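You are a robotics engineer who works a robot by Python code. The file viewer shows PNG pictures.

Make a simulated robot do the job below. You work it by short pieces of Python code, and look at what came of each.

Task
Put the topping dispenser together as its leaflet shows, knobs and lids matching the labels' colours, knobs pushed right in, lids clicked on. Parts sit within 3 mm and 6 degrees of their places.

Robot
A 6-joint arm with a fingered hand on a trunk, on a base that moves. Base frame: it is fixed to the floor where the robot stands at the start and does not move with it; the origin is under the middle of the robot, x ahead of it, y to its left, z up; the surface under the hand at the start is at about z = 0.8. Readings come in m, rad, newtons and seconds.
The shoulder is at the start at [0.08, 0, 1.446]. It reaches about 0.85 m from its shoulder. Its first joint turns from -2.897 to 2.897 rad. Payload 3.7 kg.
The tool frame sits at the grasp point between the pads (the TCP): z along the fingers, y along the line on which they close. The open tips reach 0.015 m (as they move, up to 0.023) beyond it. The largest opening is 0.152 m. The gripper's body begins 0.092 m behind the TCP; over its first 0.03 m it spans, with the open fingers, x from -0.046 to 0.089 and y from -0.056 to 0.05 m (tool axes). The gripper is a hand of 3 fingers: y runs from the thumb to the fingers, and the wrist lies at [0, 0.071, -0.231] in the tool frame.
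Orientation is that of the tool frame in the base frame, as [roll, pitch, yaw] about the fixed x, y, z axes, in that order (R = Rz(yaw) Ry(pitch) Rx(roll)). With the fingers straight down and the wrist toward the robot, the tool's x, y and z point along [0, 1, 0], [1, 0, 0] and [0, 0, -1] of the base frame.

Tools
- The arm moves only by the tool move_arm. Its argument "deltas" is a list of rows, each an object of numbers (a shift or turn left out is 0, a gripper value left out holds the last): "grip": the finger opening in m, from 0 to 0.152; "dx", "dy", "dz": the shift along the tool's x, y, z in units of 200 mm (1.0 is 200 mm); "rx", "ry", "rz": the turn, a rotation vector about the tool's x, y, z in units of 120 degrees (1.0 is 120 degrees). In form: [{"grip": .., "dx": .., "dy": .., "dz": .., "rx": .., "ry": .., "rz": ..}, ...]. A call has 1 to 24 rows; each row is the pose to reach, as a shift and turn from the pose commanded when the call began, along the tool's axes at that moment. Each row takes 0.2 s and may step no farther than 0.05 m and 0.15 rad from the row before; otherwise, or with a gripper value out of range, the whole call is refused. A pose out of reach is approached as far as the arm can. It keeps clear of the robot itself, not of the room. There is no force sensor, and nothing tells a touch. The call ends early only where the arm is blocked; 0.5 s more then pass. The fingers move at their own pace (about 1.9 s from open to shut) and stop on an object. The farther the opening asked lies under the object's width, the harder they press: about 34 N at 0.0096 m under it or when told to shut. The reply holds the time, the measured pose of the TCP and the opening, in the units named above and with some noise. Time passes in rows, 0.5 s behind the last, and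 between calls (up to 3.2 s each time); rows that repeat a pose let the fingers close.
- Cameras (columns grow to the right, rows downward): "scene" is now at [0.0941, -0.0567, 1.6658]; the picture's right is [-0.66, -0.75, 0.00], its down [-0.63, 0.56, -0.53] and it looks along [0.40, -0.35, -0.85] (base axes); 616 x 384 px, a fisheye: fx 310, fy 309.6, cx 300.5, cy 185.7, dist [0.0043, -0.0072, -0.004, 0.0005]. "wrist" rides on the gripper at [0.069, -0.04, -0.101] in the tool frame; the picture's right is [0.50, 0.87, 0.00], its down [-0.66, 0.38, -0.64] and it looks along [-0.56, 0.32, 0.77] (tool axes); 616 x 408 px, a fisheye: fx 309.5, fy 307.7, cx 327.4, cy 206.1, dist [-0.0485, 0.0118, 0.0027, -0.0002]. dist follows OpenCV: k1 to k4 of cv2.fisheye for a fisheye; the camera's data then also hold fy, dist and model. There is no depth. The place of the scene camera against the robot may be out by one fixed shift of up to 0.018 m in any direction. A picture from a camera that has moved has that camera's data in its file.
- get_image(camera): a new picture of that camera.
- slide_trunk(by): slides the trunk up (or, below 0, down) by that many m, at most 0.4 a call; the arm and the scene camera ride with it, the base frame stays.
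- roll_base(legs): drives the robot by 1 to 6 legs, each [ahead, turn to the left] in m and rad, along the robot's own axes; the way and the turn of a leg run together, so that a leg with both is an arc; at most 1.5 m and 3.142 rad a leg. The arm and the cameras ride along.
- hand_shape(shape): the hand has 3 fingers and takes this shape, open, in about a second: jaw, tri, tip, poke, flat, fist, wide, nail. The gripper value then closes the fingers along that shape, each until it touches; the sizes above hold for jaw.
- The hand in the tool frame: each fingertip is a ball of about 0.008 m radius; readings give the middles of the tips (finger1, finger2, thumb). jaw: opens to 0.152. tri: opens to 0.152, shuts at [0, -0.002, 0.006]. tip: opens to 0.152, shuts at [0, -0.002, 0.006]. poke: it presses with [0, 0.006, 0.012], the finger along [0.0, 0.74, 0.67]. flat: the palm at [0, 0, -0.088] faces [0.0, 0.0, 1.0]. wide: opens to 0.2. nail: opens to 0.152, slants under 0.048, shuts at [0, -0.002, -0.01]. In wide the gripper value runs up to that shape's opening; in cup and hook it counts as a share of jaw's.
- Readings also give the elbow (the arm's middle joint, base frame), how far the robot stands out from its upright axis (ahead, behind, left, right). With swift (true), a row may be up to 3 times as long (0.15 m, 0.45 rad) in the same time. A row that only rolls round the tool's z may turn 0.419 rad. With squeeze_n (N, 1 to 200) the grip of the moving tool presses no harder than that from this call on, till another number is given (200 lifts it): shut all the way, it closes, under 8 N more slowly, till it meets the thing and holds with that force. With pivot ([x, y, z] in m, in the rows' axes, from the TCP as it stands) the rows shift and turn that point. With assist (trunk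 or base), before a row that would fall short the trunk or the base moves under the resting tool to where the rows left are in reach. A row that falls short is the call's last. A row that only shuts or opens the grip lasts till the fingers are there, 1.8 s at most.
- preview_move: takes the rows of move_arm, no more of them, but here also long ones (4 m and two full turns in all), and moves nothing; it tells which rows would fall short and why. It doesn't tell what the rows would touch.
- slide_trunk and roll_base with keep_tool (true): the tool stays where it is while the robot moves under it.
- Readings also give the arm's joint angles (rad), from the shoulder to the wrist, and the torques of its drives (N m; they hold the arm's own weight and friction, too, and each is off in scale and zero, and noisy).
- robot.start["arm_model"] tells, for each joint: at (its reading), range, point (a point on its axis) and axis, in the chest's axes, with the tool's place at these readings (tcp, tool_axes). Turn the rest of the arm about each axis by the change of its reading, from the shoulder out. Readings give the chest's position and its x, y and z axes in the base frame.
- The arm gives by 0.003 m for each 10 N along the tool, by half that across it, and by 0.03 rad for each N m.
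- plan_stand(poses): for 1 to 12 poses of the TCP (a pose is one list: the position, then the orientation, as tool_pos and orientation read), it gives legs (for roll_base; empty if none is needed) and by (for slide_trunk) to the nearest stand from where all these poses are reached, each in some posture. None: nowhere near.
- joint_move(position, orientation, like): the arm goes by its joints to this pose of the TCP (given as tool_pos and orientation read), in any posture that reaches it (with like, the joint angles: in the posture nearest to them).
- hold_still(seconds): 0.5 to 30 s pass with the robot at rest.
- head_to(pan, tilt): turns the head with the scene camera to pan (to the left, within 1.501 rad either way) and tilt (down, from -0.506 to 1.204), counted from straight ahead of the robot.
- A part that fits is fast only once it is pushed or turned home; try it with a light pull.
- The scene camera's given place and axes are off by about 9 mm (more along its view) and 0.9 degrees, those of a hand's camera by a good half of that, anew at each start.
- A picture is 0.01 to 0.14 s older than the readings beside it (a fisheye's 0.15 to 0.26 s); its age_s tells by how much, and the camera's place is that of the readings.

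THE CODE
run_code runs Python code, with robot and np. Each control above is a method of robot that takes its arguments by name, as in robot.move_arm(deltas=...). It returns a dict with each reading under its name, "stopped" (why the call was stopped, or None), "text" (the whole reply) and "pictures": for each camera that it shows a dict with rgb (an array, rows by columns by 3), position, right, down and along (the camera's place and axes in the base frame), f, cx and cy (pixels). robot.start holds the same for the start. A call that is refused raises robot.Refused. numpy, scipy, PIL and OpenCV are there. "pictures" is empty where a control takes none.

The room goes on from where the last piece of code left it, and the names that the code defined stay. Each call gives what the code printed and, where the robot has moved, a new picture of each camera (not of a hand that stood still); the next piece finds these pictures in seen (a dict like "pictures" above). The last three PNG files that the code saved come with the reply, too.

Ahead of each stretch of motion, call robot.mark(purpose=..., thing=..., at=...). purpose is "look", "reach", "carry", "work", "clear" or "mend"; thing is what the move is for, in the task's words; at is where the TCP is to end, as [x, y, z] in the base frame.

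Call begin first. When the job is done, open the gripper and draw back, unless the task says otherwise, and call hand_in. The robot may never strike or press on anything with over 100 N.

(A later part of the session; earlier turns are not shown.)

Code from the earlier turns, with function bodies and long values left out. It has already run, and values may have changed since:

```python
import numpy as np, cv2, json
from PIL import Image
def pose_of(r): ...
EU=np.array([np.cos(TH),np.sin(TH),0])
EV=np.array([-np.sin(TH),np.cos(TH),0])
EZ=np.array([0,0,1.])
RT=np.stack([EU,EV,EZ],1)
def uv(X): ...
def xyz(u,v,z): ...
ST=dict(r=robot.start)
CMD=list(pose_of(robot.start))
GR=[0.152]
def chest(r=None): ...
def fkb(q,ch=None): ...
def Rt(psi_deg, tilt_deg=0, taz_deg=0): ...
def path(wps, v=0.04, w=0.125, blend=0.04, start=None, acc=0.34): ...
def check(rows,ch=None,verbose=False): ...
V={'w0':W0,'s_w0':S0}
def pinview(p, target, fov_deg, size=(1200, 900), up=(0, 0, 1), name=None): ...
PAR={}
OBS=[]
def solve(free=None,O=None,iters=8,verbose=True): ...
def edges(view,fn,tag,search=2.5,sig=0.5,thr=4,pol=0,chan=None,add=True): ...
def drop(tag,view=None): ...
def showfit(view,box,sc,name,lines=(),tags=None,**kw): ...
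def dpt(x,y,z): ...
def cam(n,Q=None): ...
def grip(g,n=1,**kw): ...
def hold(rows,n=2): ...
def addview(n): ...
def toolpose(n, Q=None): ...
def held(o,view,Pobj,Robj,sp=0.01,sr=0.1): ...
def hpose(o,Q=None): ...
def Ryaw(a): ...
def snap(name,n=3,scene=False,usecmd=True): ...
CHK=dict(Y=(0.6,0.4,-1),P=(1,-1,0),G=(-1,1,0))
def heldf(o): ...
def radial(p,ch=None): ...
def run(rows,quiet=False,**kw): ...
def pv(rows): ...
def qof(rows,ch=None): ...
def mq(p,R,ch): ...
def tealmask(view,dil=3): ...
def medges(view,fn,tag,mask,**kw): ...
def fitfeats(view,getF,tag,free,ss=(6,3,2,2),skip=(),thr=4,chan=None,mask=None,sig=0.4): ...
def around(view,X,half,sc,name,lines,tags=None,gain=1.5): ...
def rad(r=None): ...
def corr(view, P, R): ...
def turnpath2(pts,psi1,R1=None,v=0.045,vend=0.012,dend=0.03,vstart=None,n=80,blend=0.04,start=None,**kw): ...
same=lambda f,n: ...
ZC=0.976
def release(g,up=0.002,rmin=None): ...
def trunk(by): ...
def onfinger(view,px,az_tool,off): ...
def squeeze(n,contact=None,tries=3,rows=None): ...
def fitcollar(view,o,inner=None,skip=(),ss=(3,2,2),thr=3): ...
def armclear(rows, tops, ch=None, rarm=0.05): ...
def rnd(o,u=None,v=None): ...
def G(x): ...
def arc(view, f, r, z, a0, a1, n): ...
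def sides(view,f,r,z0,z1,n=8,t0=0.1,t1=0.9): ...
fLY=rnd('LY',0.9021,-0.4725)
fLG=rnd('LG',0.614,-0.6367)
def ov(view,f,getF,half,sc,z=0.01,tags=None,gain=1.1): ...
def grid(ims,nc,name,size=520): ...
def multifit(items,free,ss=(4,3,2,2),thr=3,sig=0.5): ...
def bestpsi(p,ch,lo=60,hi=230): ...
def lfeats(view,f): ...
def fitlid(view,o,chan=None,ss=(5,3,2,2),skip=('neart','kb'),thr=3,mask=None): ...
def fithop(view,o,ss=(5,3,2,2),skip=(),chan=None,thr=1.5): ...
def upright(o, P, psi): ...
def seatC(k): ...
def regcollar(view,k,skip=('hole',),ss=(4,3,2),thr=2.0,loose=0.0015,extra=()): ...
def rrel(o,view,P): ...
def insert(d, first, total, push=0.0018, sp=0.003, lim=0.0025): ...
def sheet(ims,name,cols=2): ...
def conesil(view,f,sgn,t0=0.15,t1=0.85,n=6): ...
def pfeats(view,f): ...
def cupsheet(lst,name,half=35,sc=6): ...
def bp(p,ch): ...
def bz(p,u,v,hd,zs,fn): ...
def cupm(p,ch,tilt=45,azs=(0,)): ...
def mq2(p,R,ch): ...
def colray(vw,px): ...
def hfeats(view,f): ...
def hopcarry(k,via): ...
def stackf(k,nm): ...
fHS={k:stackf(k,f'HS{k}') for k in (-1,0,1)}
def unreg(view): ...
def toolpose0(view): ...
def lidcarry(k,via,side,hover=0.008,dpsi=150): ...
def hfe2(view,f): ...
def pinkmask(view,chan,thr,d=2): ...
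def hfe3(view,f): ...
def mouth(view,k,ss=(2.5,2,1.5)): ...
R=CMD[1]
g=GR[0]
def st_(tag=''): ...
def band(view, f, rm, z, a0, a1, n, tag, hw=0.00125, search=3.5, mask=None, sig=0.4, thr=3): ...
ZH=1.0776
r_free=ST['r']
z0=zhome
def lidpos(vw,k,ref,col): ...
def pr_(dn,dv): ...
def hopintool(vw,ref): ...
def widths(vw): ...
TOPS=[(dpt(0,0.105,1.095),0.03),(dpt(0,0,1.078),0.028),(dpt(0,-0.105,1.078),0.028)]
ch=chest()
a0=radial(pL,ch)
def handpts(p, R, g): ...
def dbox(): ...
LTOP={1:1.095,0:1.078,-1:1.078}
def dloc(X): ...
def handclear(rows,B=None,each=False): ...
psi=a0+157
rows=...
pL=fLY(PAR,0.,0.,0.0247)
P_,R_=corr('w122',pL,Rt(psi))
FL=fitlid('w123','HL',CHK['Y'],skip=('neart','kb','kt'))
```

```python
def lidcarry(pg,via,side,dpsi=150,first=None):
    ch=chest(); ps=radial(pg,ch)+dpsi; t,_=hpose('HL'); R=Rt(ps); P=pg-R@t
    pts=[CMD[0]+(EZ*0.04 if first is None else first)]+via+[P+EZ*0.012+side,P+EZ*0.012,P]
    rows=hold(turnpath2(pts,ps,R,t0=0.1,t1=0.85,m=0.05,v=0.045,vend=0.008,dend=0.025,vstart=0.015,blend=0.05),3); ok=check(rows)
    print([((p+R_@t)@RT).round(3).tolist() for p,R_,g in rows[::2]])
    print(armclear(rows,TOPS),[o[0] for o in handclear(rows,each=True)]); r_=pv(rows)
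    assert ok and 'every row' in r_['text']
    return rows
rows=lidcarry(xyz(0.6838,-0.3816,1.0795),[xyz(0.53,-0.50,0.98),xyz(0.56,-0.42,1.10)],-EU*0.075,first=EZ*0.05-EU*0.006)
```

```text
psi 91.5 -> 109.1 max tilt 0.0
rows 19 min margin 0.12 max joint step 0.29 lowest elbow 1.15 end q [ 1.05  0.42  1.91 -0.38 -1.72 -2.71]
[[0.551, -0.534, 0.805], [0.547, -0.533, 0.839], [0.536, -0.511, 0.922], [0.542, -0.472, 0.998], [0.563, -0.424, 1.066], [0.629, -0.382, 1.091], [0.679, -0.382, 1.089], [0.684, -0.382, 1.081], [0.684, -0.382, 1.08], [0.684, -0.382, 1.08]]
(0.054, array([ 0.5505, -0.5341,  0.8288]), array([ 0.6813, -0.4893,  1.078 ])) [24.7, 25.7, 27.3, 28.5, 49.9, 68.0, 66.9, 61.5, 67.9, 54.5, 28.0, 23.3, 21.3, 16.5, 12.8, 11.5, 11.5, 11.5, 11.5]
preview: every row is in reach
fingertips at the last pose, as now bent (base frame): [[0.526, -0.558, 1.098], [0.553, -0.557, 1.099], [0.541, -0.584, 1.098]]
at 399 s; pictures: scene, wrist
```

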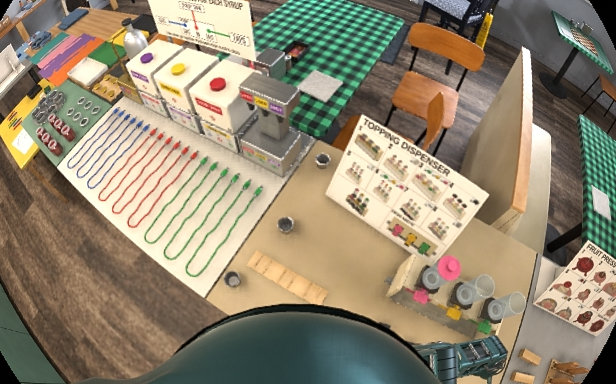

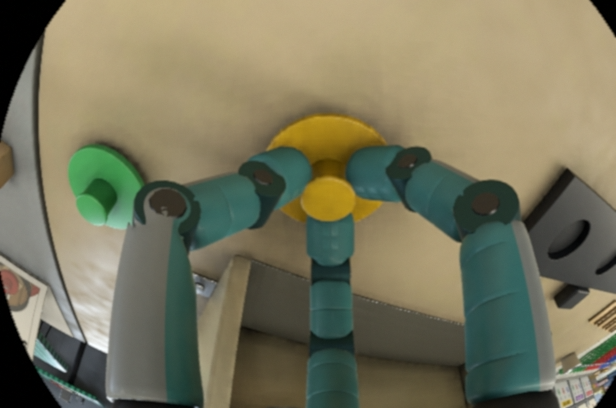

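```python
robot.mark(purpose='carry',thing='yellow lid',at=[float(x) for x in rows[-1][0]-EZ*0.011])
run(rows); snap('w124',usecmd=False); addview('w124'); FL=fitlid('w124','HL',CHK['Y'],ss=(3,2,2),skip=('neart','kb','kt'))
def mouth(view,k,ss=(3,2,1.5)):
    nm=f'HM{k}'; f=stackf(k,nm)
    for n_ in 'xyzab': PAR[nm+'.'+n_]=PAR[f'HS{k}.{n_}']
    PAR[nm+'.z']=ZH-ZC-0.112; PAR[nm+'.a']=PAR[nm+'.b']=0
    def fe(v_):
        F=dict(topn=arc(v_,f,'Hp.R','Hp.z1',-45,45,13)); F['s1'],F['s2']=sides(v_,f,'Hp.R','Hp.z0','Hp.z1',12,0.45,0.88); return F
    mk=tealmask(view,2)
    for i,s in enumerate(ss):
        drop(nm,view); F=fe(view)
        for n_,fn in F.items(): medges(view,fn,nm,mk,search=s,thr=2,sig=0.4,chan=((0,0,1) if n_!='topn' else None)) if n_!='topn' else edges(view,fn,nm,search=s,thr=2,sig=0.4,pol=POL[0],chan=(1,1,1))
        solve(lambda n:n in(nm+'.x',nm+'.y'),[o for o in OBS if o['tag']==nm and o['view']==view],verbose=i==len(ss)-1)
    M=f(PAR,0.,0.,0.112); a=M-cam(view)['position']; a[2]=0; M=M+0.001*a/np.linalg.norm(a); print('mouth',(M@RT).round(4))
    around(view,M,70,7,'a.png',list(F.values()),tags=[nm],gain=1.2)
    return rrel('HL',view,M)
POL=[1]
print('check on the pink pictures'); sv=dict(PAR)
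d=mouth('w124',0); rrel('HL','w124',xyz(0.6838,-0.3816,ZH));
```

```text
t 403.4 uvz [ 0.6822 -0.3803  1.1022] psi 109.0 zdir [ 0.001 -0.001 -1.   ] w 0.0221 stopped None
   meas-cmd mm [-0.6  1.5 -1.3] deg [-0.07 -0.08 -0.11] q [1.049, 0.421, 0.0, 1.909, -0.386, -1.717, -2.702] tq [0.42, 11.6, -0.57, 4.29, -0.25, 0.48, -0.1] chest z 1.4752
   tips [[0.0138, 0.0081, 0.0054], [-0.0132, 0.0061, 0.0035], [-0.0003, -0.0171, 0.0056]]
rms 1.03 n 22
HL tool t [-1.1 -0.6 24.2] r [ 1.4 -0.9  0. ] sd [0.2 0.2 0.4 6.4 7.4 0. ] at [ 0.6841 -0.3805  1.0785] up [-0.7 -1.3] yaw 17.6
check on the pink pictures
rms 1.32 n 25
mouth [ 0.6847 -0.3807  1.0776]
HL origin from goal mm [-0.63  0.22  0.86] up [-0.7 -1.3]
HL origin from goal mm [0.28 1.12 0.86] up [-0.7 -1.3]
at 403 s; pictures: scene, wrist, a.png
```

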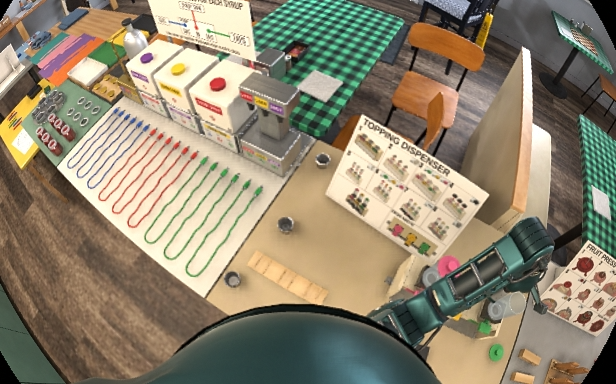

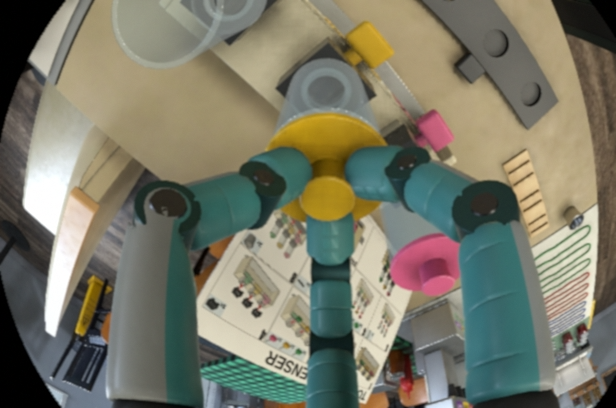

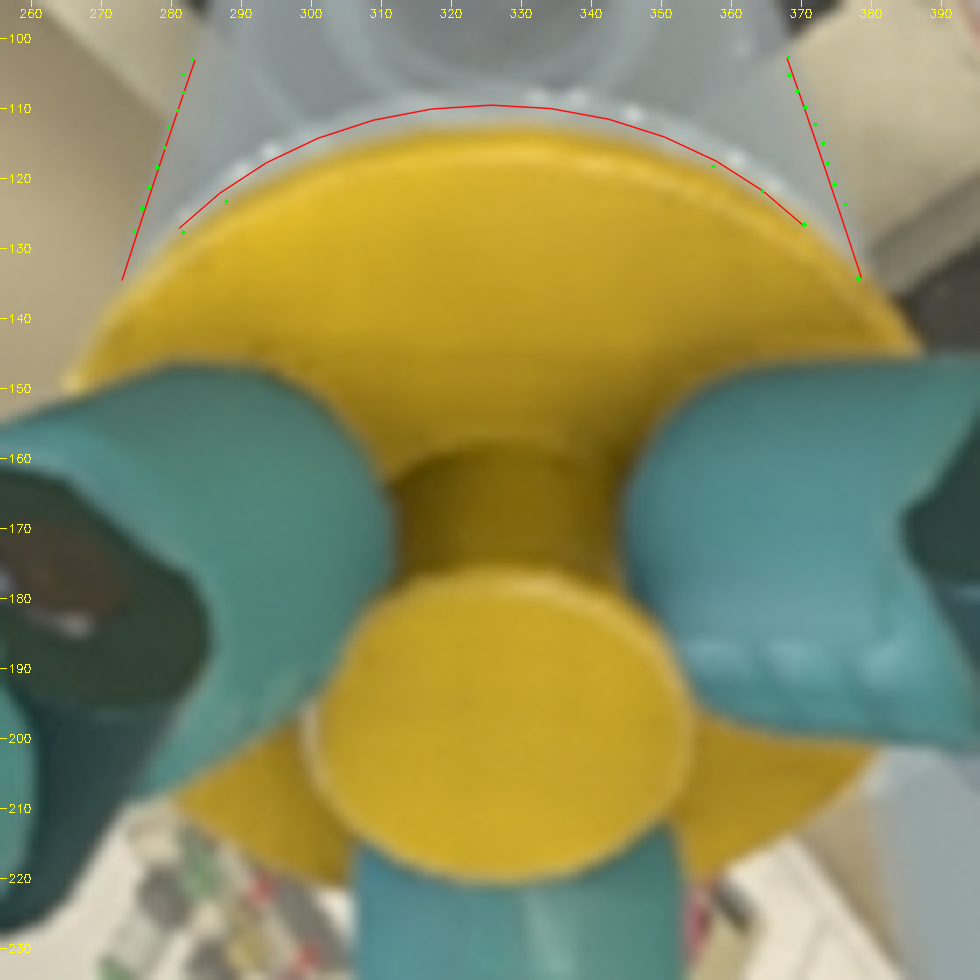

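```python
POL[0]=-1; d=mouth('w124',0)
def lidon(vw,d,frac=0.5):
    global r_free,z0,Ph,R,g
    r_free=ST['r']; R=CMD[1]; g=GR[0]; t,_=hpose('HL'); z0=1.0688-(R@t)[2]
    Ph=CMD[0]-RT@np.array([d[0],d[1],0])/1000*frac; Ph[2]=z0
    robot.mark(purpose='work',thing=LNAME[0],at=[float(x) for x in Ph])
    run(hold(path([(Ph+EZ*0.001,R,None,0.003)]),1),quiet=True); st_('enter')
    if pose_of(ST['r'])[0][2]-z0>0.0035: print('CAUGHT'); return False
    run([(Ph-EZ*x,R,g) for x in (0.002,0.005,0.008,0.0095,0.0095)],quiet=True); st_('press'); return True
LNAME=['yellow lid']
ok=lidon('w124',d); snap('w125',usecmd=False); addview('w125')
showfit('w125',(245,30,415,230),5,'a.png',[],tags=[],sharp=0.4,gain=1.3);
```

```text
rms 0.95 n 35
mouth [ 0.6838 -0.3815  1.0776]
HL origin from goal mm [0.27 1.01 0.86] up [-0.7 -1.3]
force by the hand (u,v,z) N [0.2 0.1 0.6]
enter cmd down -1.0 meas down -0.8 [ 0.6828 -0.3829  1.0938] tips z [0.0054 0.004  0.0056]
force by the hand (u,v,z) N [ -0.1  -2.8 -17.3]
press cmd down 9.5 meas down 2.2 [ 0.6828 -0.3824  1.0908] tips z [0.0046 0.004  0.0056]
at 407 s; pictures: scene, wrist, a.png
```

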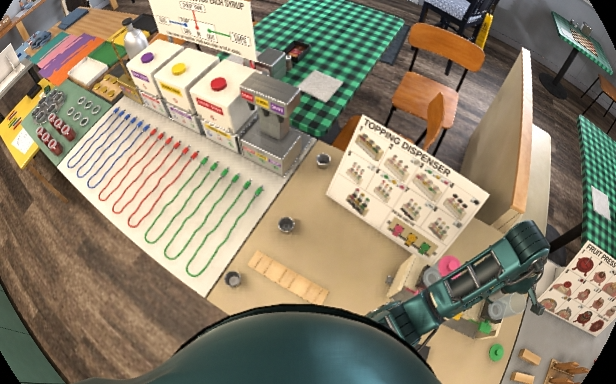

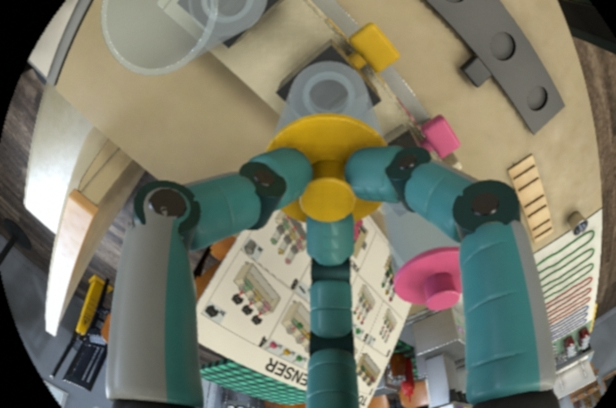

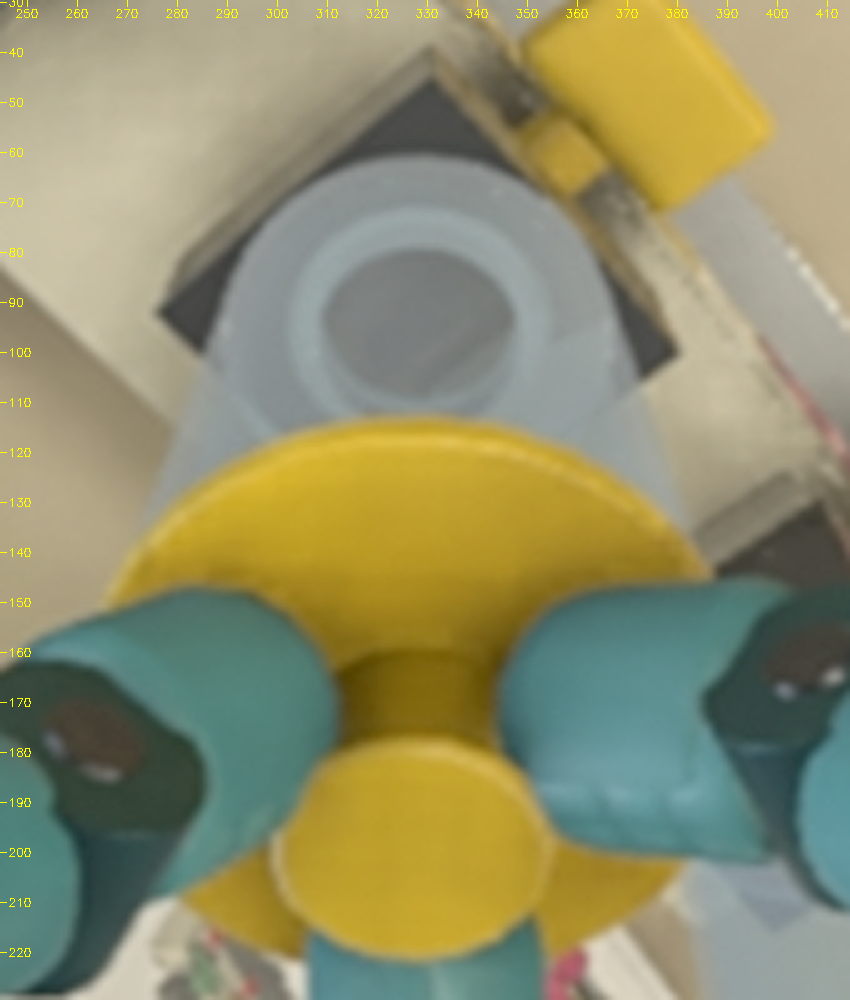

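```python
Ph=Ph+EV*0.0008
run([(Ph+EZ*x,R,g) for x in (-0.005,-0.001,0.003,0.003)],quiet=True); st_('pull')
snap('w126',usecmd=False); addview('w126')
ims=[Image.fromarray(showfit(vw,(255,30,405,200),6,None,[],tags=[],sharp=0.4,gain=1.3)) for vw in ('w125','w126')]
sheet(ims,'a.png',2)
for vw in ('w124','w125','w126'): hopintool(vw,'w125')
```

```text
force by the hand (u,v,z) N [ 0.2 -0.1 -0.2]
pull cmd down -3.0 meas down -2.9 [ 0.6811 -0.3819  1.0959] tips z [0.0058 0.0043 0.0056]
w124 hopper in tool [  0.9  -2.  135.8] top [ 0.6 -1.7 23.8] sd z 1.0
w125 hopper in tool [  1.8  -0.6 125.3] top [ 1.7 -1.9 13.3] sd z 0.9
w126 hopper in tool [  0.7  -1.4 125.9] top [ 1.3 -2.1 13.9] sd z 0.9
at 408 s; pictures: scene, wrist, a.png
```

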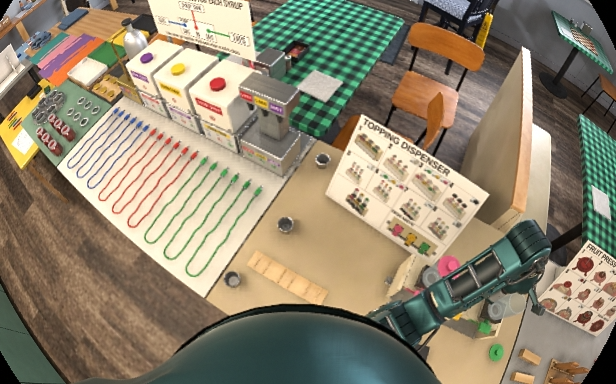

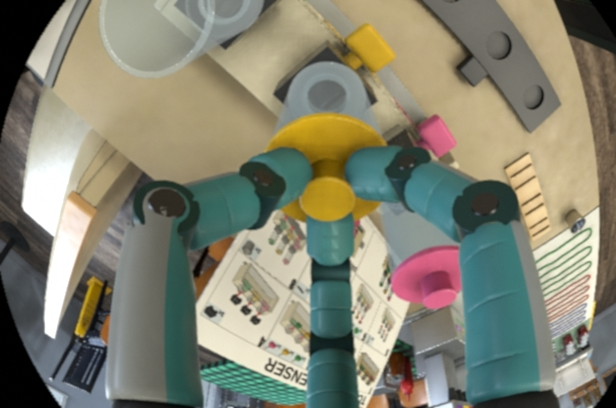

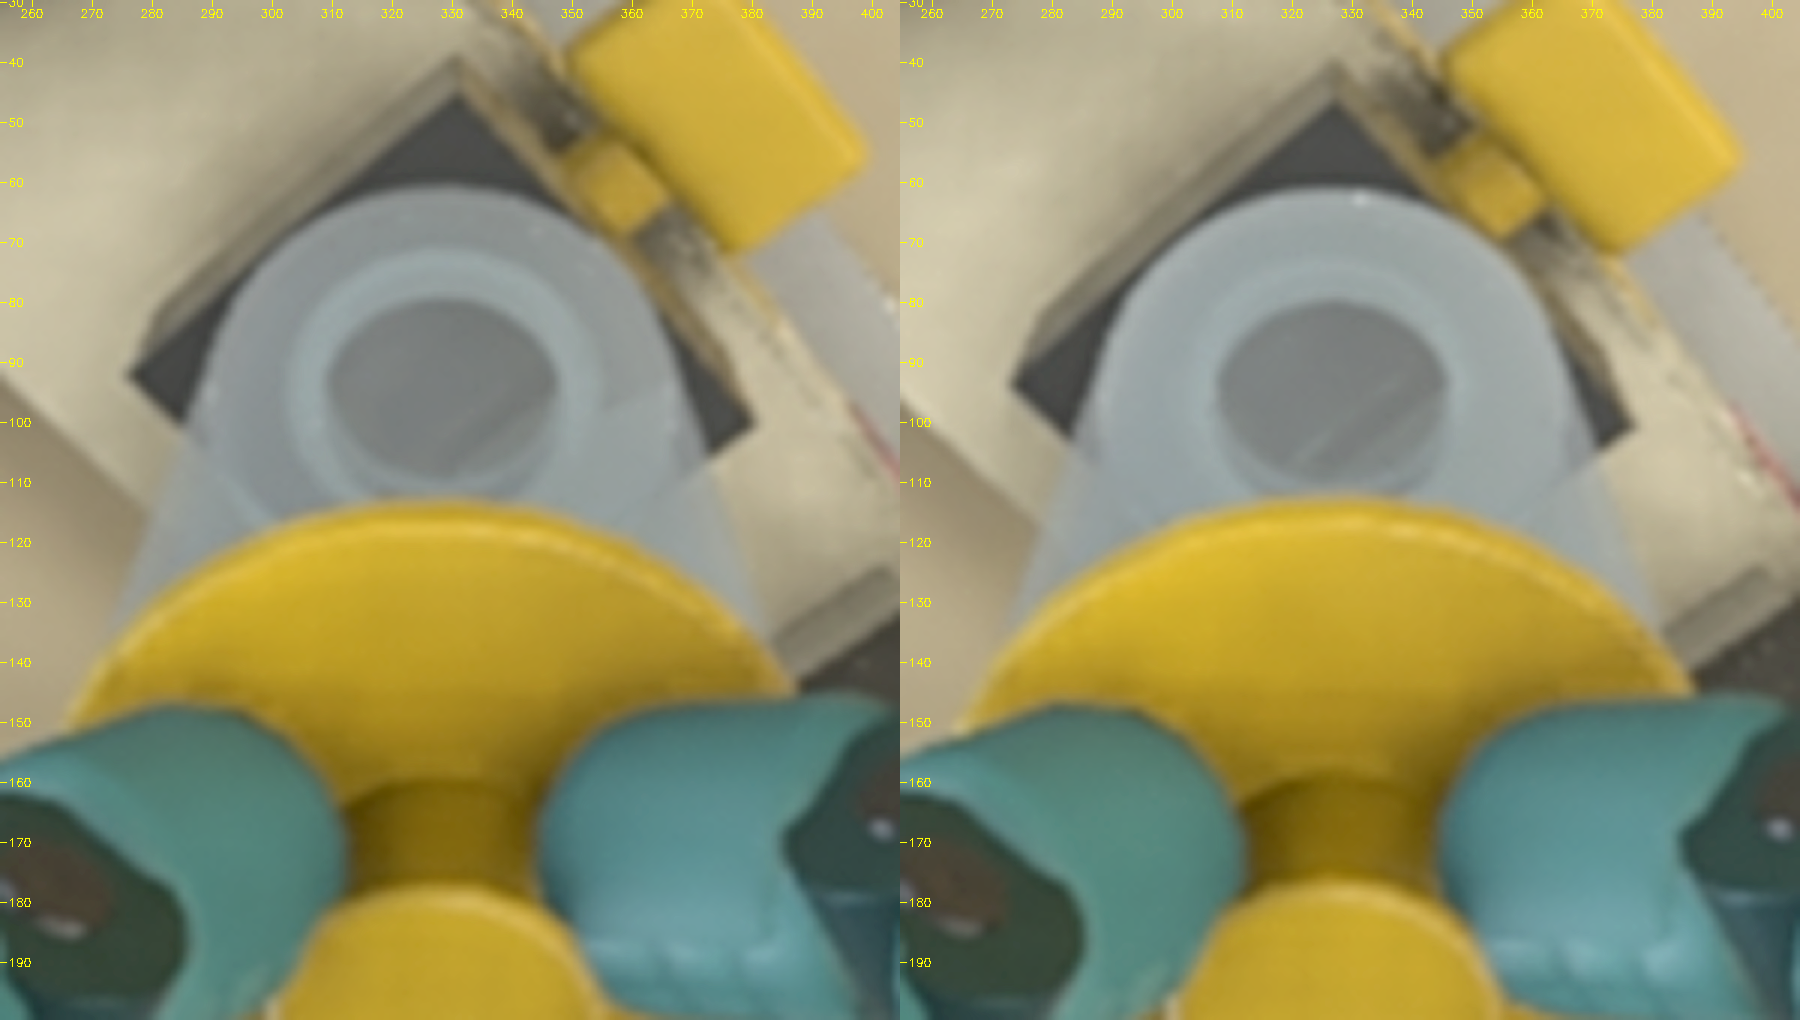

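```python
run([(Ph+EZ*x,R,g) for x in (0.0,-0.003,-0.0035)],quiet=True); st_('reseat')
robot.mark(purpose='clear',thing='yellow lid',at=[float(x) for x in CMD[0]+EZ*0.034])
release(0.031,up=0.003); run(hold(path([(CMD[0]+EZ*0.031,None,None,0.015)]),1)); snap('w127',usecmd=False); addview('w127')
showfit('w127',(235,20,425,220),5,'a.png',[],tags=[],sharp=0.4,gain=1.3)
LTOP[0]=1.095; TOPS[1]=(dpt(0,0,1.095),0.03)
pL=fLG(PAR,0.,0.,0.0247); ch=chest(); a0=radial(pL,ch); print(a0)
for dz in (0.10,0.12,0.14,0.16,0.18):
    c2=(ch[0]-EZ*dz,ch[1]); print(dz,[(d_,mq(pL,Rt(a0+d_),c2)) for d_ in (150,160,165)], [(d_,mq(pL+EZ*(0.033+dz),Rt(a0+d_),ch)) for d_ in (150,160,165)])
```

```text
force by the hand (u,v,z) N [ 1.1 -1.1 -6.7]
reseat cmd down 3.5 meas down 0.0 [ 0.6821 -0.3808  1.093 ] tips z [0.0058 0.0043 0.0056]
released [0.02008308 0.02033249 0.02130094]
t 411.4 uvz [ 0.6835 -0.3835  1.124 ] psi 109.0 zdir [ 0.002  0.001 -1.   ] w 0.0314 stopped None
   meas-cmd mm [ 0.9 -1.9  0.5] deg [ 0.07 -0.1  -0.11] q [1.051, 0.461, 0.0, 1.934, -0.387, -1.777, -2.73] tq [0.35, 12.75, -0.41, 3.48, -0.26, 0.41, -0.09] chest z 1.4761
   tips [[0.0204, 0.0118, 0.0062], [-0.021, 0.0127, 0.0062], [-0.0001, -0.0238, 0.0062]]
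-63.67505959148286
0.1 [(150, -9), (160, -9), (165, -9)] [(150, -9), (160, -9), (165, -9)]
0.12 [(150, -9), (160, -9), (165, -9)] [(150, -9), (160, -9), (165, 0.1)]
0.14 [(150, -9), (160, -9), (165, -9)] [(150, 0.17), (160, 0.31), (165, 0.27)]
0.16 [(150, -9), (160, 0.16), (165, 0.23)] [(150, 0.37), (160, 0.36), (165, 0.24)]
0.18 [(150, 0.26), (160, 0.37), (165, 0.26)] [(150, 0.48), (160, 0.33), (165, 0.21)]
at 411 s; pictures: scene, wrist, a.png
```

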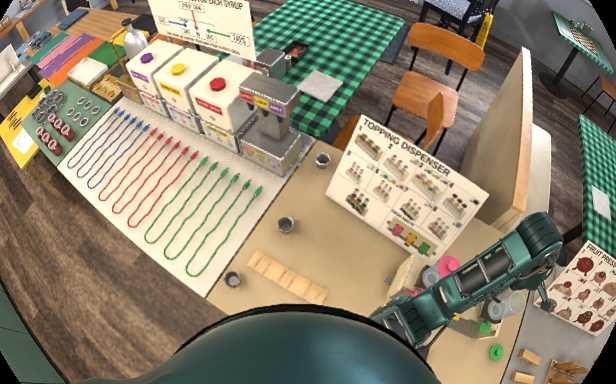

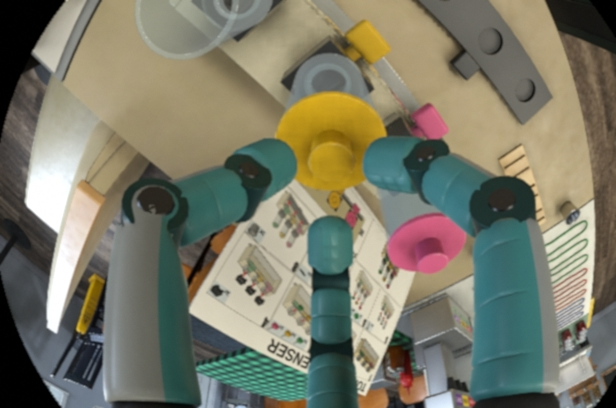

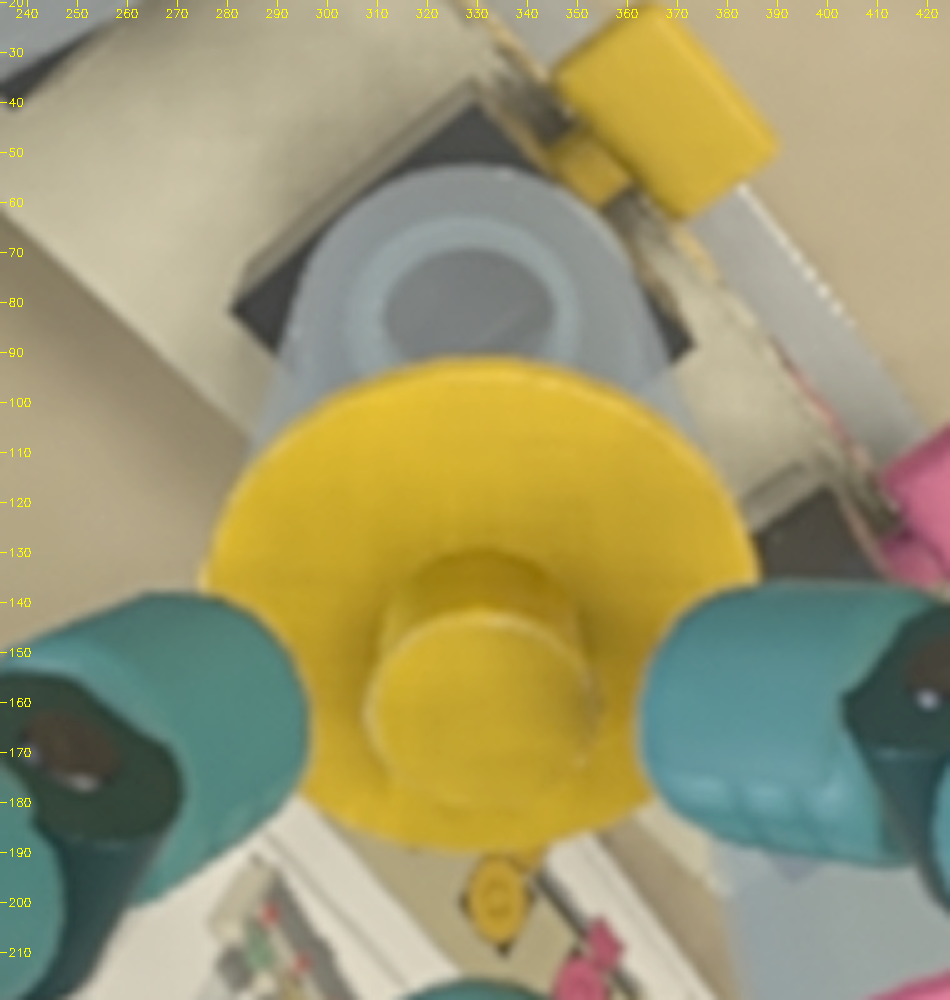

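```python
DZ_=0.19; psi=a0+160; c2=(ch[0]-EZ*DZ_,ch[1]); ph=pL+EZ*(0.033+DZ_)
rows=turnpath2([xyz(0.66,-0.50,1.122),xyz(0.622,-0.615,1.11),ph],psi,Rt(psi),t0=0.0,t1=0.8,m=0.05,v=0.045,vend=0.02,dend=0.03,vstart=0.02,blend=0.05); print(check(rows)); r_=pv(rows)
print([o[0] for o in handclear(rows,each=True)],armclear(rows,TOPS))
for dz in (0.05,0.1,0.15,0.19):
    rr=[(ph-EZ*dz,Rt(psi),0.031)]; cc=(ch[0]-EZ*dz,ch[1]); print(dz,handclear(rr),armclear(rr,TOPS,cc))
rr=[(pL,Rt(psi),0.031)]; print(handclear(rr),armclear(rr,TOPS,c2)); q_=qof(rr,c2)[0]; print(q_.round(2),(fkb(q_,c2)[2]@RT).round(3))
```

```text
psi 109.1 -> 96.3 max tilt 0.0
rows 11 min margin 0.23 max joint step 0.20 lowest elbow 1.19 end q [ 1.49  0.87  0.83 -0.29 -1.05 -2.69]
True
preview: every row is in reach
fingertips at the last pose, as now bent (base frame): [[0.385, -0.778, 1.043], [0.426, -0.786, 1.043], [0.399, -0.817, 1.043]]
[14.5, 14.3, 13.9, 30.1, 27.8, 32.9, 63.8, 78.8, 78.7, 79.5, 80.0] (0.088, array([ 0.682 , -0.3851,  1.1235]), array([ 0.6821, -0.3843,  1.095 ]))
0.05 ((77.9, 24, 11), 0) (0.086, array([ 0.6182, -0.6401,  0.9993]), array([ 0.6813, -0.4893,  1.078 ]))
0.1 ((68.2, 16, 1), 0) (0.064, array([ 0.6182, -0.6401,  0.9493]), array([ 0.6813, -0.4893,  1.078 ]))
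0.15 ((49.2, 24, 1), 0) (0.04, array([ 0.6182, -0.6401,  0.8993]), array([ 0.6813, -0.4893,  1.078 ]))
0.19 ((43.9, 24, 1), 0) (0.025, array([ 0.6182, -0.6401,  0.8593]), array([ 0.6813, -0.4893,  1.078 ]))
((39.1, 52, 1), 0) (0.024, array([ 0.6182, -0.6401,  0.8263]), array([ 0.6813, -0.4893,  1.078 ]))
[ 1.49  0.88  0.    0.67 -0.32 -0.92 -2.64] [[ 0.346 -0.091  1.384]
 [ 0.346 -0.091  1.286]
 [ 0.484 -0.341  1.096]
 [ 0.525 -0.414  1.06 ]
 [ 0.61  -0.57   1.057]
 [ 0.615 -0.615  1.003]]
at 411 s; pictures: scene, wrist
```

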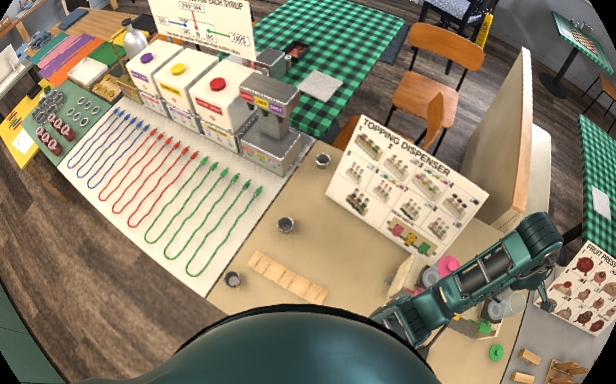

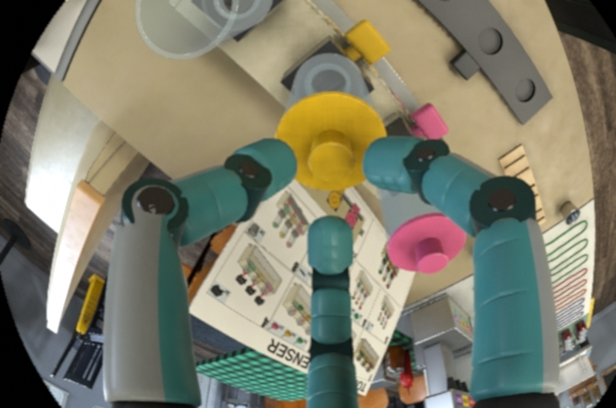

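```python
robot.mark(purpose='reach',thing='green lid',at=[float(x) for x in pL])
run(rows,quiet=True); trunk(-DZ_); snap('w128',scene=True,usecmd=False); addview('w128')
FL=fitfeats('w128',lambda v_:lfeats(v_,fLG),'LGf',lambda n:n in('LG.u','LG.v'),ss=(6,3,2,2),thr=3,chan=CHK['G'],skip=('neart','kb','kt'),mask=np.zeros((408,616),bool))
print(PAR['LG.u'],PAR['LG.v'],uv(toolpose('w128')[0]))
around('w128',fLG(PAR,0.,0.,0.01),100,4,'a.png',FL,tags=['LGf'],gain=1.2);
```

```text
t 416.7 uvz [ 0.6181 -0.6415  0.8588] psi 96.3 zdir [-0.005  0.002 -1.   ] w 0.0311 stopped None
   meas-cmd mm [-0.1 -1.4 -0.5] deg [ 0.12  0.3  -0.03] q [1.496, 0.878, 0.0, 0.806, -0.29, -1.047, -2.69] tq [0.12, 17.1, -0.12, 4.81, -0.19, 0.42, -0.13] chest z 1.2855
   tips [[0.0204, 0.0118, 0.0062], [-0.021, 0.0127, 0.0062], [-0.0001, -0.0238, 0.0062]]
rms 2.07 n 23
  off w128 LGf [0.5 1.1 1.  1.5 1.4 1.8]
0.6187296896460854 -0.6396909794515636 [ 0.6182 -0.6413  0.8594]
at 417 s; pictures: scene, wrist, a.png
```

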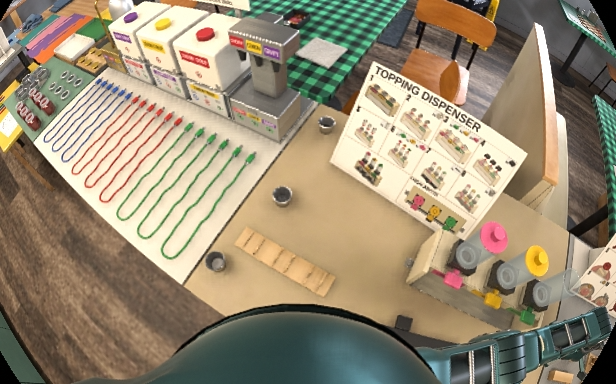

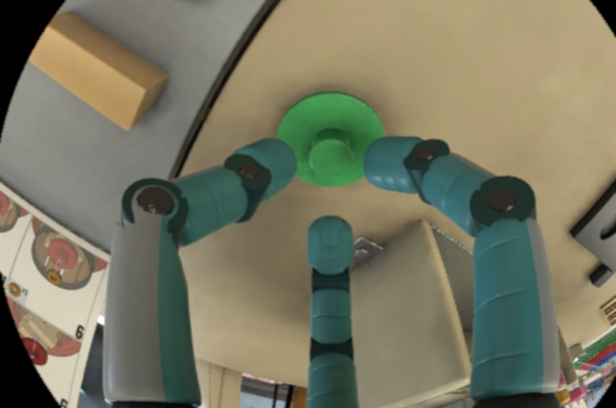

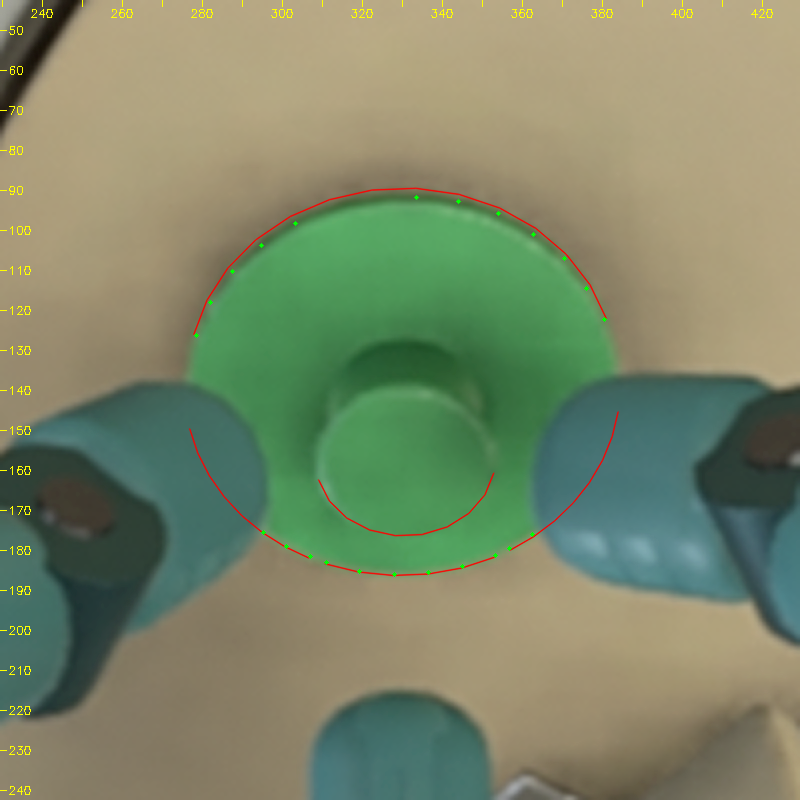

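```python
pL=fLG(PAR,0.,0.,0.0247); P_,R_=corr('w128',pL,Rt(psi)); P_=(P_+pL)/2+RT@np.array([0.0002,0.0003,0])
run(hold(path([(P_,R_,None,0.01)]),1),quiet=True)
grip(0.021,1,quiet=True,squeeze_n=14); grip(0.004,2); print(rad())
snap('w129',usecmd=False); addview('w129'); held('HL','w129',fLG(PAR,0.,0.,0.0003),Ryaw(0),sr=(0.015,0.015,1e-5))
def fingermask(view):
    a=V[view]['rgb'].astype(float); m=(a[...,2]>0.86*a[...,1])&(a[...,1]>1.2*a[...,0])
    return cv2.dilate(cv2.morphologyEx(m.astype(np.uint8),cv2.MORPH_OPEN,np.ones((3,3),np.uint8)),np.ones((7,7),np.uint8))>0
FL=fitlid('w129','HL',CHK['G'],skip=('neart','kb','kt'),mask=fingermask('w129'))
around('t_w129',heldf('HL')(PAR,0.,0.,0.01),100,4,'a.png',FL,tags=['HL'],gain=1.2);
# green mouth from the views taken at the middle station
for n_,v_ in zip('xyzab',(0.0015,0,-0.0104,0,0)): PAR['HS-1.'+n_]=v_
VG=['w100','w101','w102','w124','w126','w127']
for it in range(3):
    for vw in VG: drop('rimG',vw); band(vw,fHS[-1],'Hp.rm','Hp.z1',0,352,45,'rimG',hw=0.0013,mask=tealmask(vw,3),search=6 if it==0 else 2.5,thr=5)
    solve(lambda n:n in('HS-1.x','HS-1.y'),[o for o in OBS if o['tag']=='rimG' and o['view'] in ('w124','w126','w127')],verbose=it==2)
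print('green mouth',fHS[-1](PAR,0.,0.,0.112)@RT)
```

```text
t 420.0 uvz [ 0.6186 -0.6403  0.8262] psi 96.4 zdir [ 0.007  0.001 -1.   ] w 0.0198 stopped None
   meas-cmd mm [-0.4 -1.5 -0.1] deg [ 0.13 -0.13  0.05] q [1.496, 0.885, 0.0, 0.667, -0.309, -0.913, -2.639] tq [0.0, 17.95, -0.59, 5.1, -0.2, 0.5, -0.1] chest z 1.2855
   tips [[0.0135, 0.0079, 0.0052], [-0.0134, 0.0085, 0.0049], [-0.0003, -0.0167, 0.0047]]
[0.01564161 0.01586852 0.01670269]
rms 1.16 n 22
HL tool t [-1.4  1.4 25. ] r [ 0.3 -0.4  0. ] sd [0.2 0.2 0.3 6.8 6.5 0. ] at [ 0.6203 -0.6382  0.8011] up [-0.4 -0.3] yaw -0.0
rms 1.67 n 66
  off w124 rimG [2.4 2.2 2.  1.8 1.2 1. ]
green mouth [ 0.68150504 -0.487457    1.0776    ]
at 420 s; pictures: scene, wrist, a.png
```

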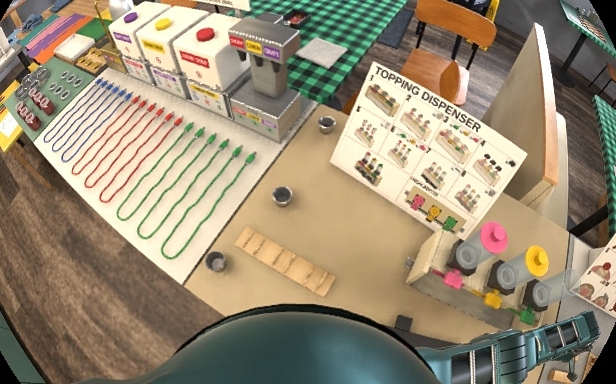

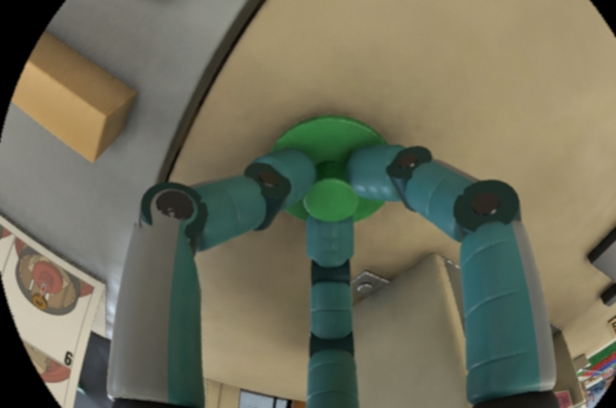

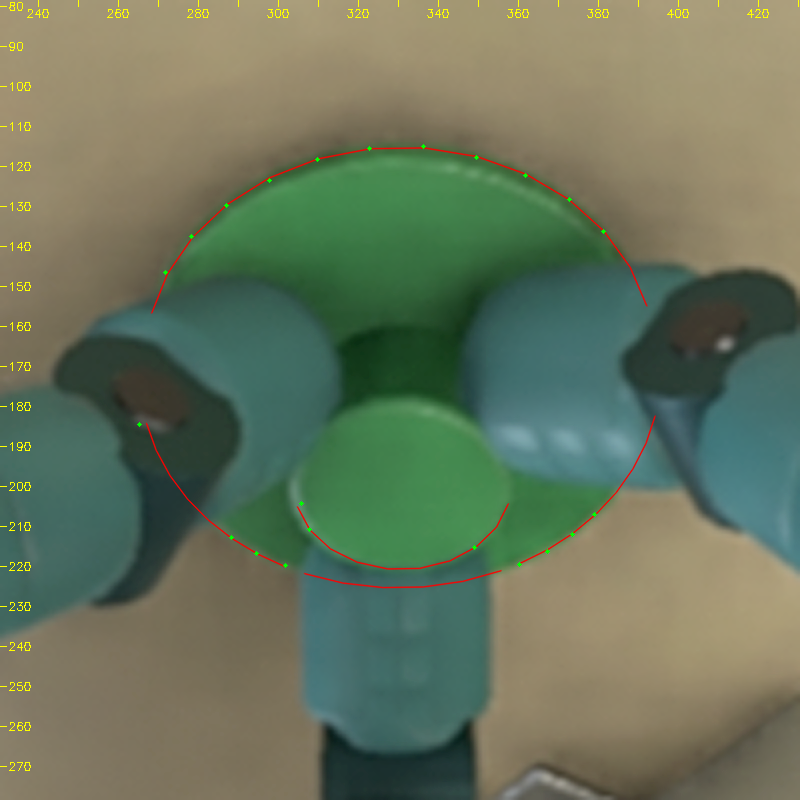

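```python
pg=xyz(0.6823,-0.4869,1.0795)
robot.mark(purpose='carry',thing='green lid',at=[float(x) for x in pg+EZ*0.014])
trunk(0.189)
rows=lidcarry(pg,[xyz(0.625,-0.615,1.115)],RT@np.array([-0.03,-0.065,0]),first=EZ*0.045)
run(rows); snap('w130',usecmd=False); addview('w130'); FL=fitlid('w130','HL',CHK['G'],ss=(3,2,2),skip=('neart','kb','kt'),mask=fingermask('w130'))
around('t_w130',heldf('HL')(PAR,0.,0.,0.01),100,4,'b.png',FL,tags=['HL'],gain=1.2)
d=mouth('w130',-1); rrel('HL','w130',pg);
```

```text
t 422.7 uvz [ 0.6186 -0.6398  1.0141] psi 96.4 zdir [ 0.007  0.001 -1.   ] w 0.0201 stopped None
   meas-cmd mm [-0.3 -1.  -1.2] deg [ 0.13 -0.13  0.05] q [1.496, 0.887, 0.0, 0.66, -0.309, -0.908, -2.639] tq [0.57, 17.15, -0.14, 4.66, -0.18, 0.43, -0.14] chest z 1.4755
   tips [[0.0135, 0.0079, 0.0052], [-0.0134, 0.0085, 0.0049], [-0.0003, -0.0167, 0.0047]]
psi 96.3 -> 100.4 max tilt 0.0
rows 14 min margin 0.25 max joint step 0.21 lowest elbow 1.22 end q [ 1.22  0.61  1.56 -0.37 -1.57 -2.66]
[[0.62, -0.637, 0.993], [0.621, -0.635, 1.032], [0.639, -0.583, 1.091], [0.672, -0.508, 1.091], [0.682, -0.487, 1.085], [0.682, -0.487, 1.08], [0.682, -0.487, 1.08]]
(0.086, array([ 0.6812, -0.4885,  1.1045]), array([ 0.6813, -0.4893,  1.078 ])) [81.5, 81.5, 82.6, 85.6, 60.0, 29.4, 24.3, 22.6, 17.8, 13.8, 12.5, 12.5, 12.5, 12.5]
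preview: every row is in reach
fingertips at the last pose, as now bent (base frame): [[0.494, -0.659, 1.1], [0.522, -0.662, 1.1], [0.506, -0.684, 1.1]]
t 426.0 uvz [ 0.6813 -0.4905  1.1033] psi 100.3 zdir [-0.003  0.002 -1.   ] w 0.0201 stopped None
   meas-cmd mm [ 0.1 -2.  -1.2] deg [ 0.12  0.2  -0.07] q [1.223, 0.616, 0.0, 1.553, -0.37, -1.564, -2.663] tq [-0.13, 14.85, -0.47, 4.59, -0.32, 0.52, -0.08] chest z 1.4754
   tips [[0.0135, 0.0079, 0.0052], [-0.0134, 0.0085, 0.0049], [-0.0003, -0.0167, 0.0047]]
rms 0.87 n 22
HL tool t [-1.1  0.8 24.7] r [-0.8  0.6  0. ] sd [0.3 0.1 0.3 6.8 6.3 0. ] at [ 0.6828 -0.4889  1.0795] up [1.1 0.8] yaw 4.0
rms 0.95 n 34
mouth [ 0.6821 -0.4877  1.0776]
HL origin from goal mm [ 0.64 -1.24  1.87] up [1.1 0.8]
HL origin from goal mm [ 0.48 -2.04 -0.03] up [1.1 0.8]
at 426 s; pictures: scene, wrist, b.png, a.png
```

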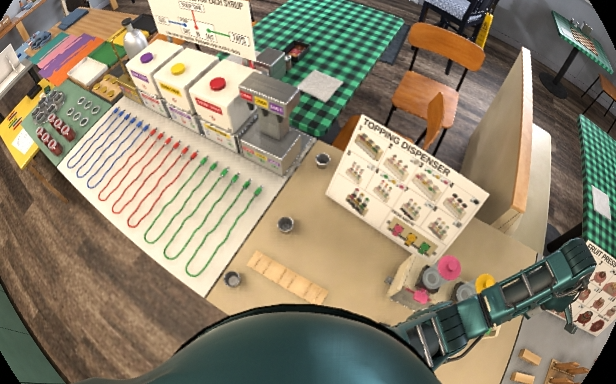

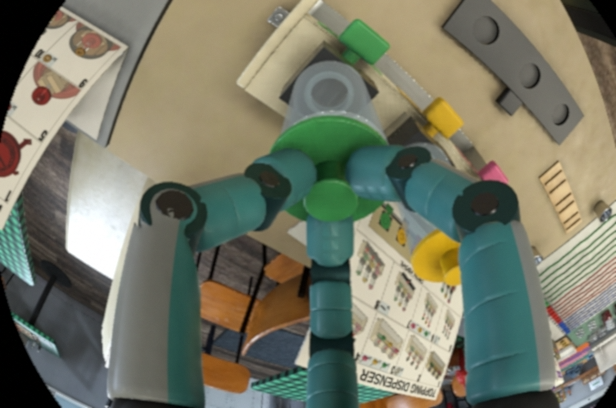

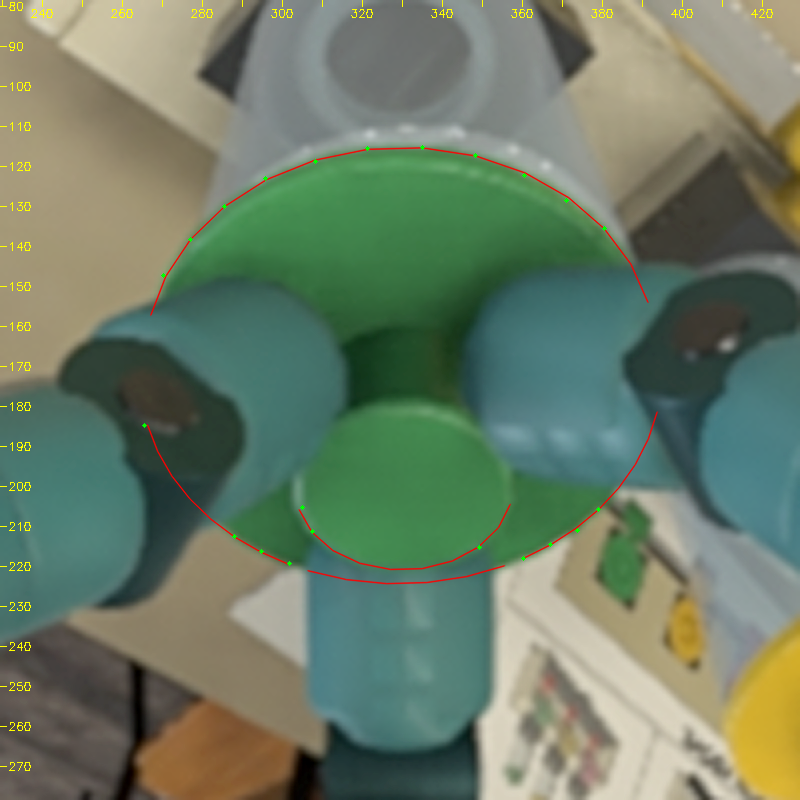

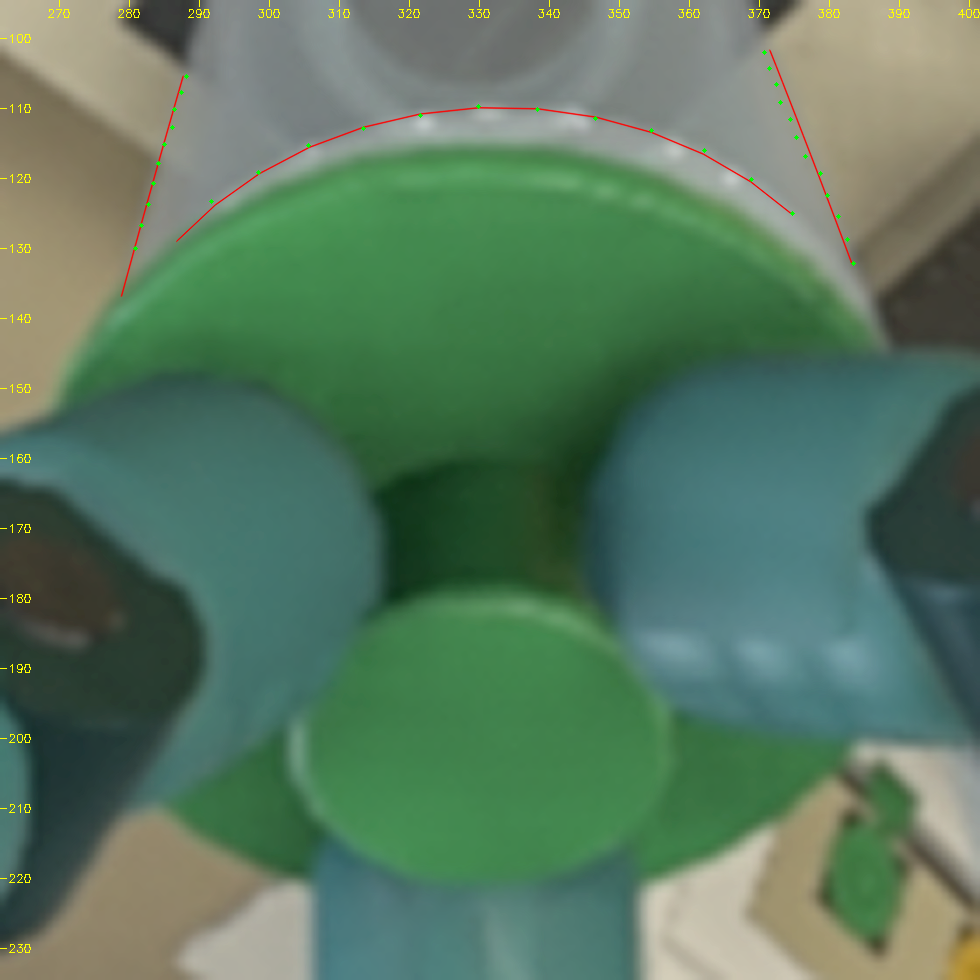

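```python
LNAME[0]='green lid'
ok=lidon('w130',d,0.6); snap('w131',usecmd=False); addview('w131')
if ok:
    run([(Ph+EZ*x,R,g) for x in (-0.005,-0.001,0.003,0.003)],quiet=True); st_('pull')
    snap('w132',usecmd=False); addview('w132')
    ims=[Image.fromarray(showfit(vw,(255,30,405,200),6,None,[],tags=[],sharp=0.4,gain=1.3)) for vw in ('w131','w132')]
    sheet(ims,'a.png',2)
    for vw in ('w130','w131','w132'): hopintool(vw,'w131')
```

```text
force by the hand (u,v,z) N [-0.4 -0.3 -0.9]
enter cmd down -1.0 meas down -1.6 [ 0.6807 -0.4904  1.0951] tips z [0.0052 0.0049 0.0047]
force by the hand (u,v,z) N [  0.3  -1.6 -13.7]
press cmd down 9.5 meas down 1.0 [ 0.6802 -0.4899  1.0925] tips z [0.0052 0.0049 0.0049]
force by the hand (u,v,z) N [-0.3 -0.1  1.2]
pull cmd down -3.0 meas down -2.1 [ 0.68   -0.4908  1.0956] tips z [0.0052 0.0049 0.0054]
w130 hopper in tool [ -0.    1.4 137.6] top [ 0.4  1.7 25.6] sd z 1.0
w131 hopper in tool [  1.2   0.7 126.2] top [ 0.8 -0.1 14.2] sd z 0.9
w132 hopper in tool [ 8.000e-01 -1.000e-01  1.272e+02] top [ 1.4 -0.5 15.2] sd z 0.9
at 431 s; pictures: scene, wrist, a.png
```

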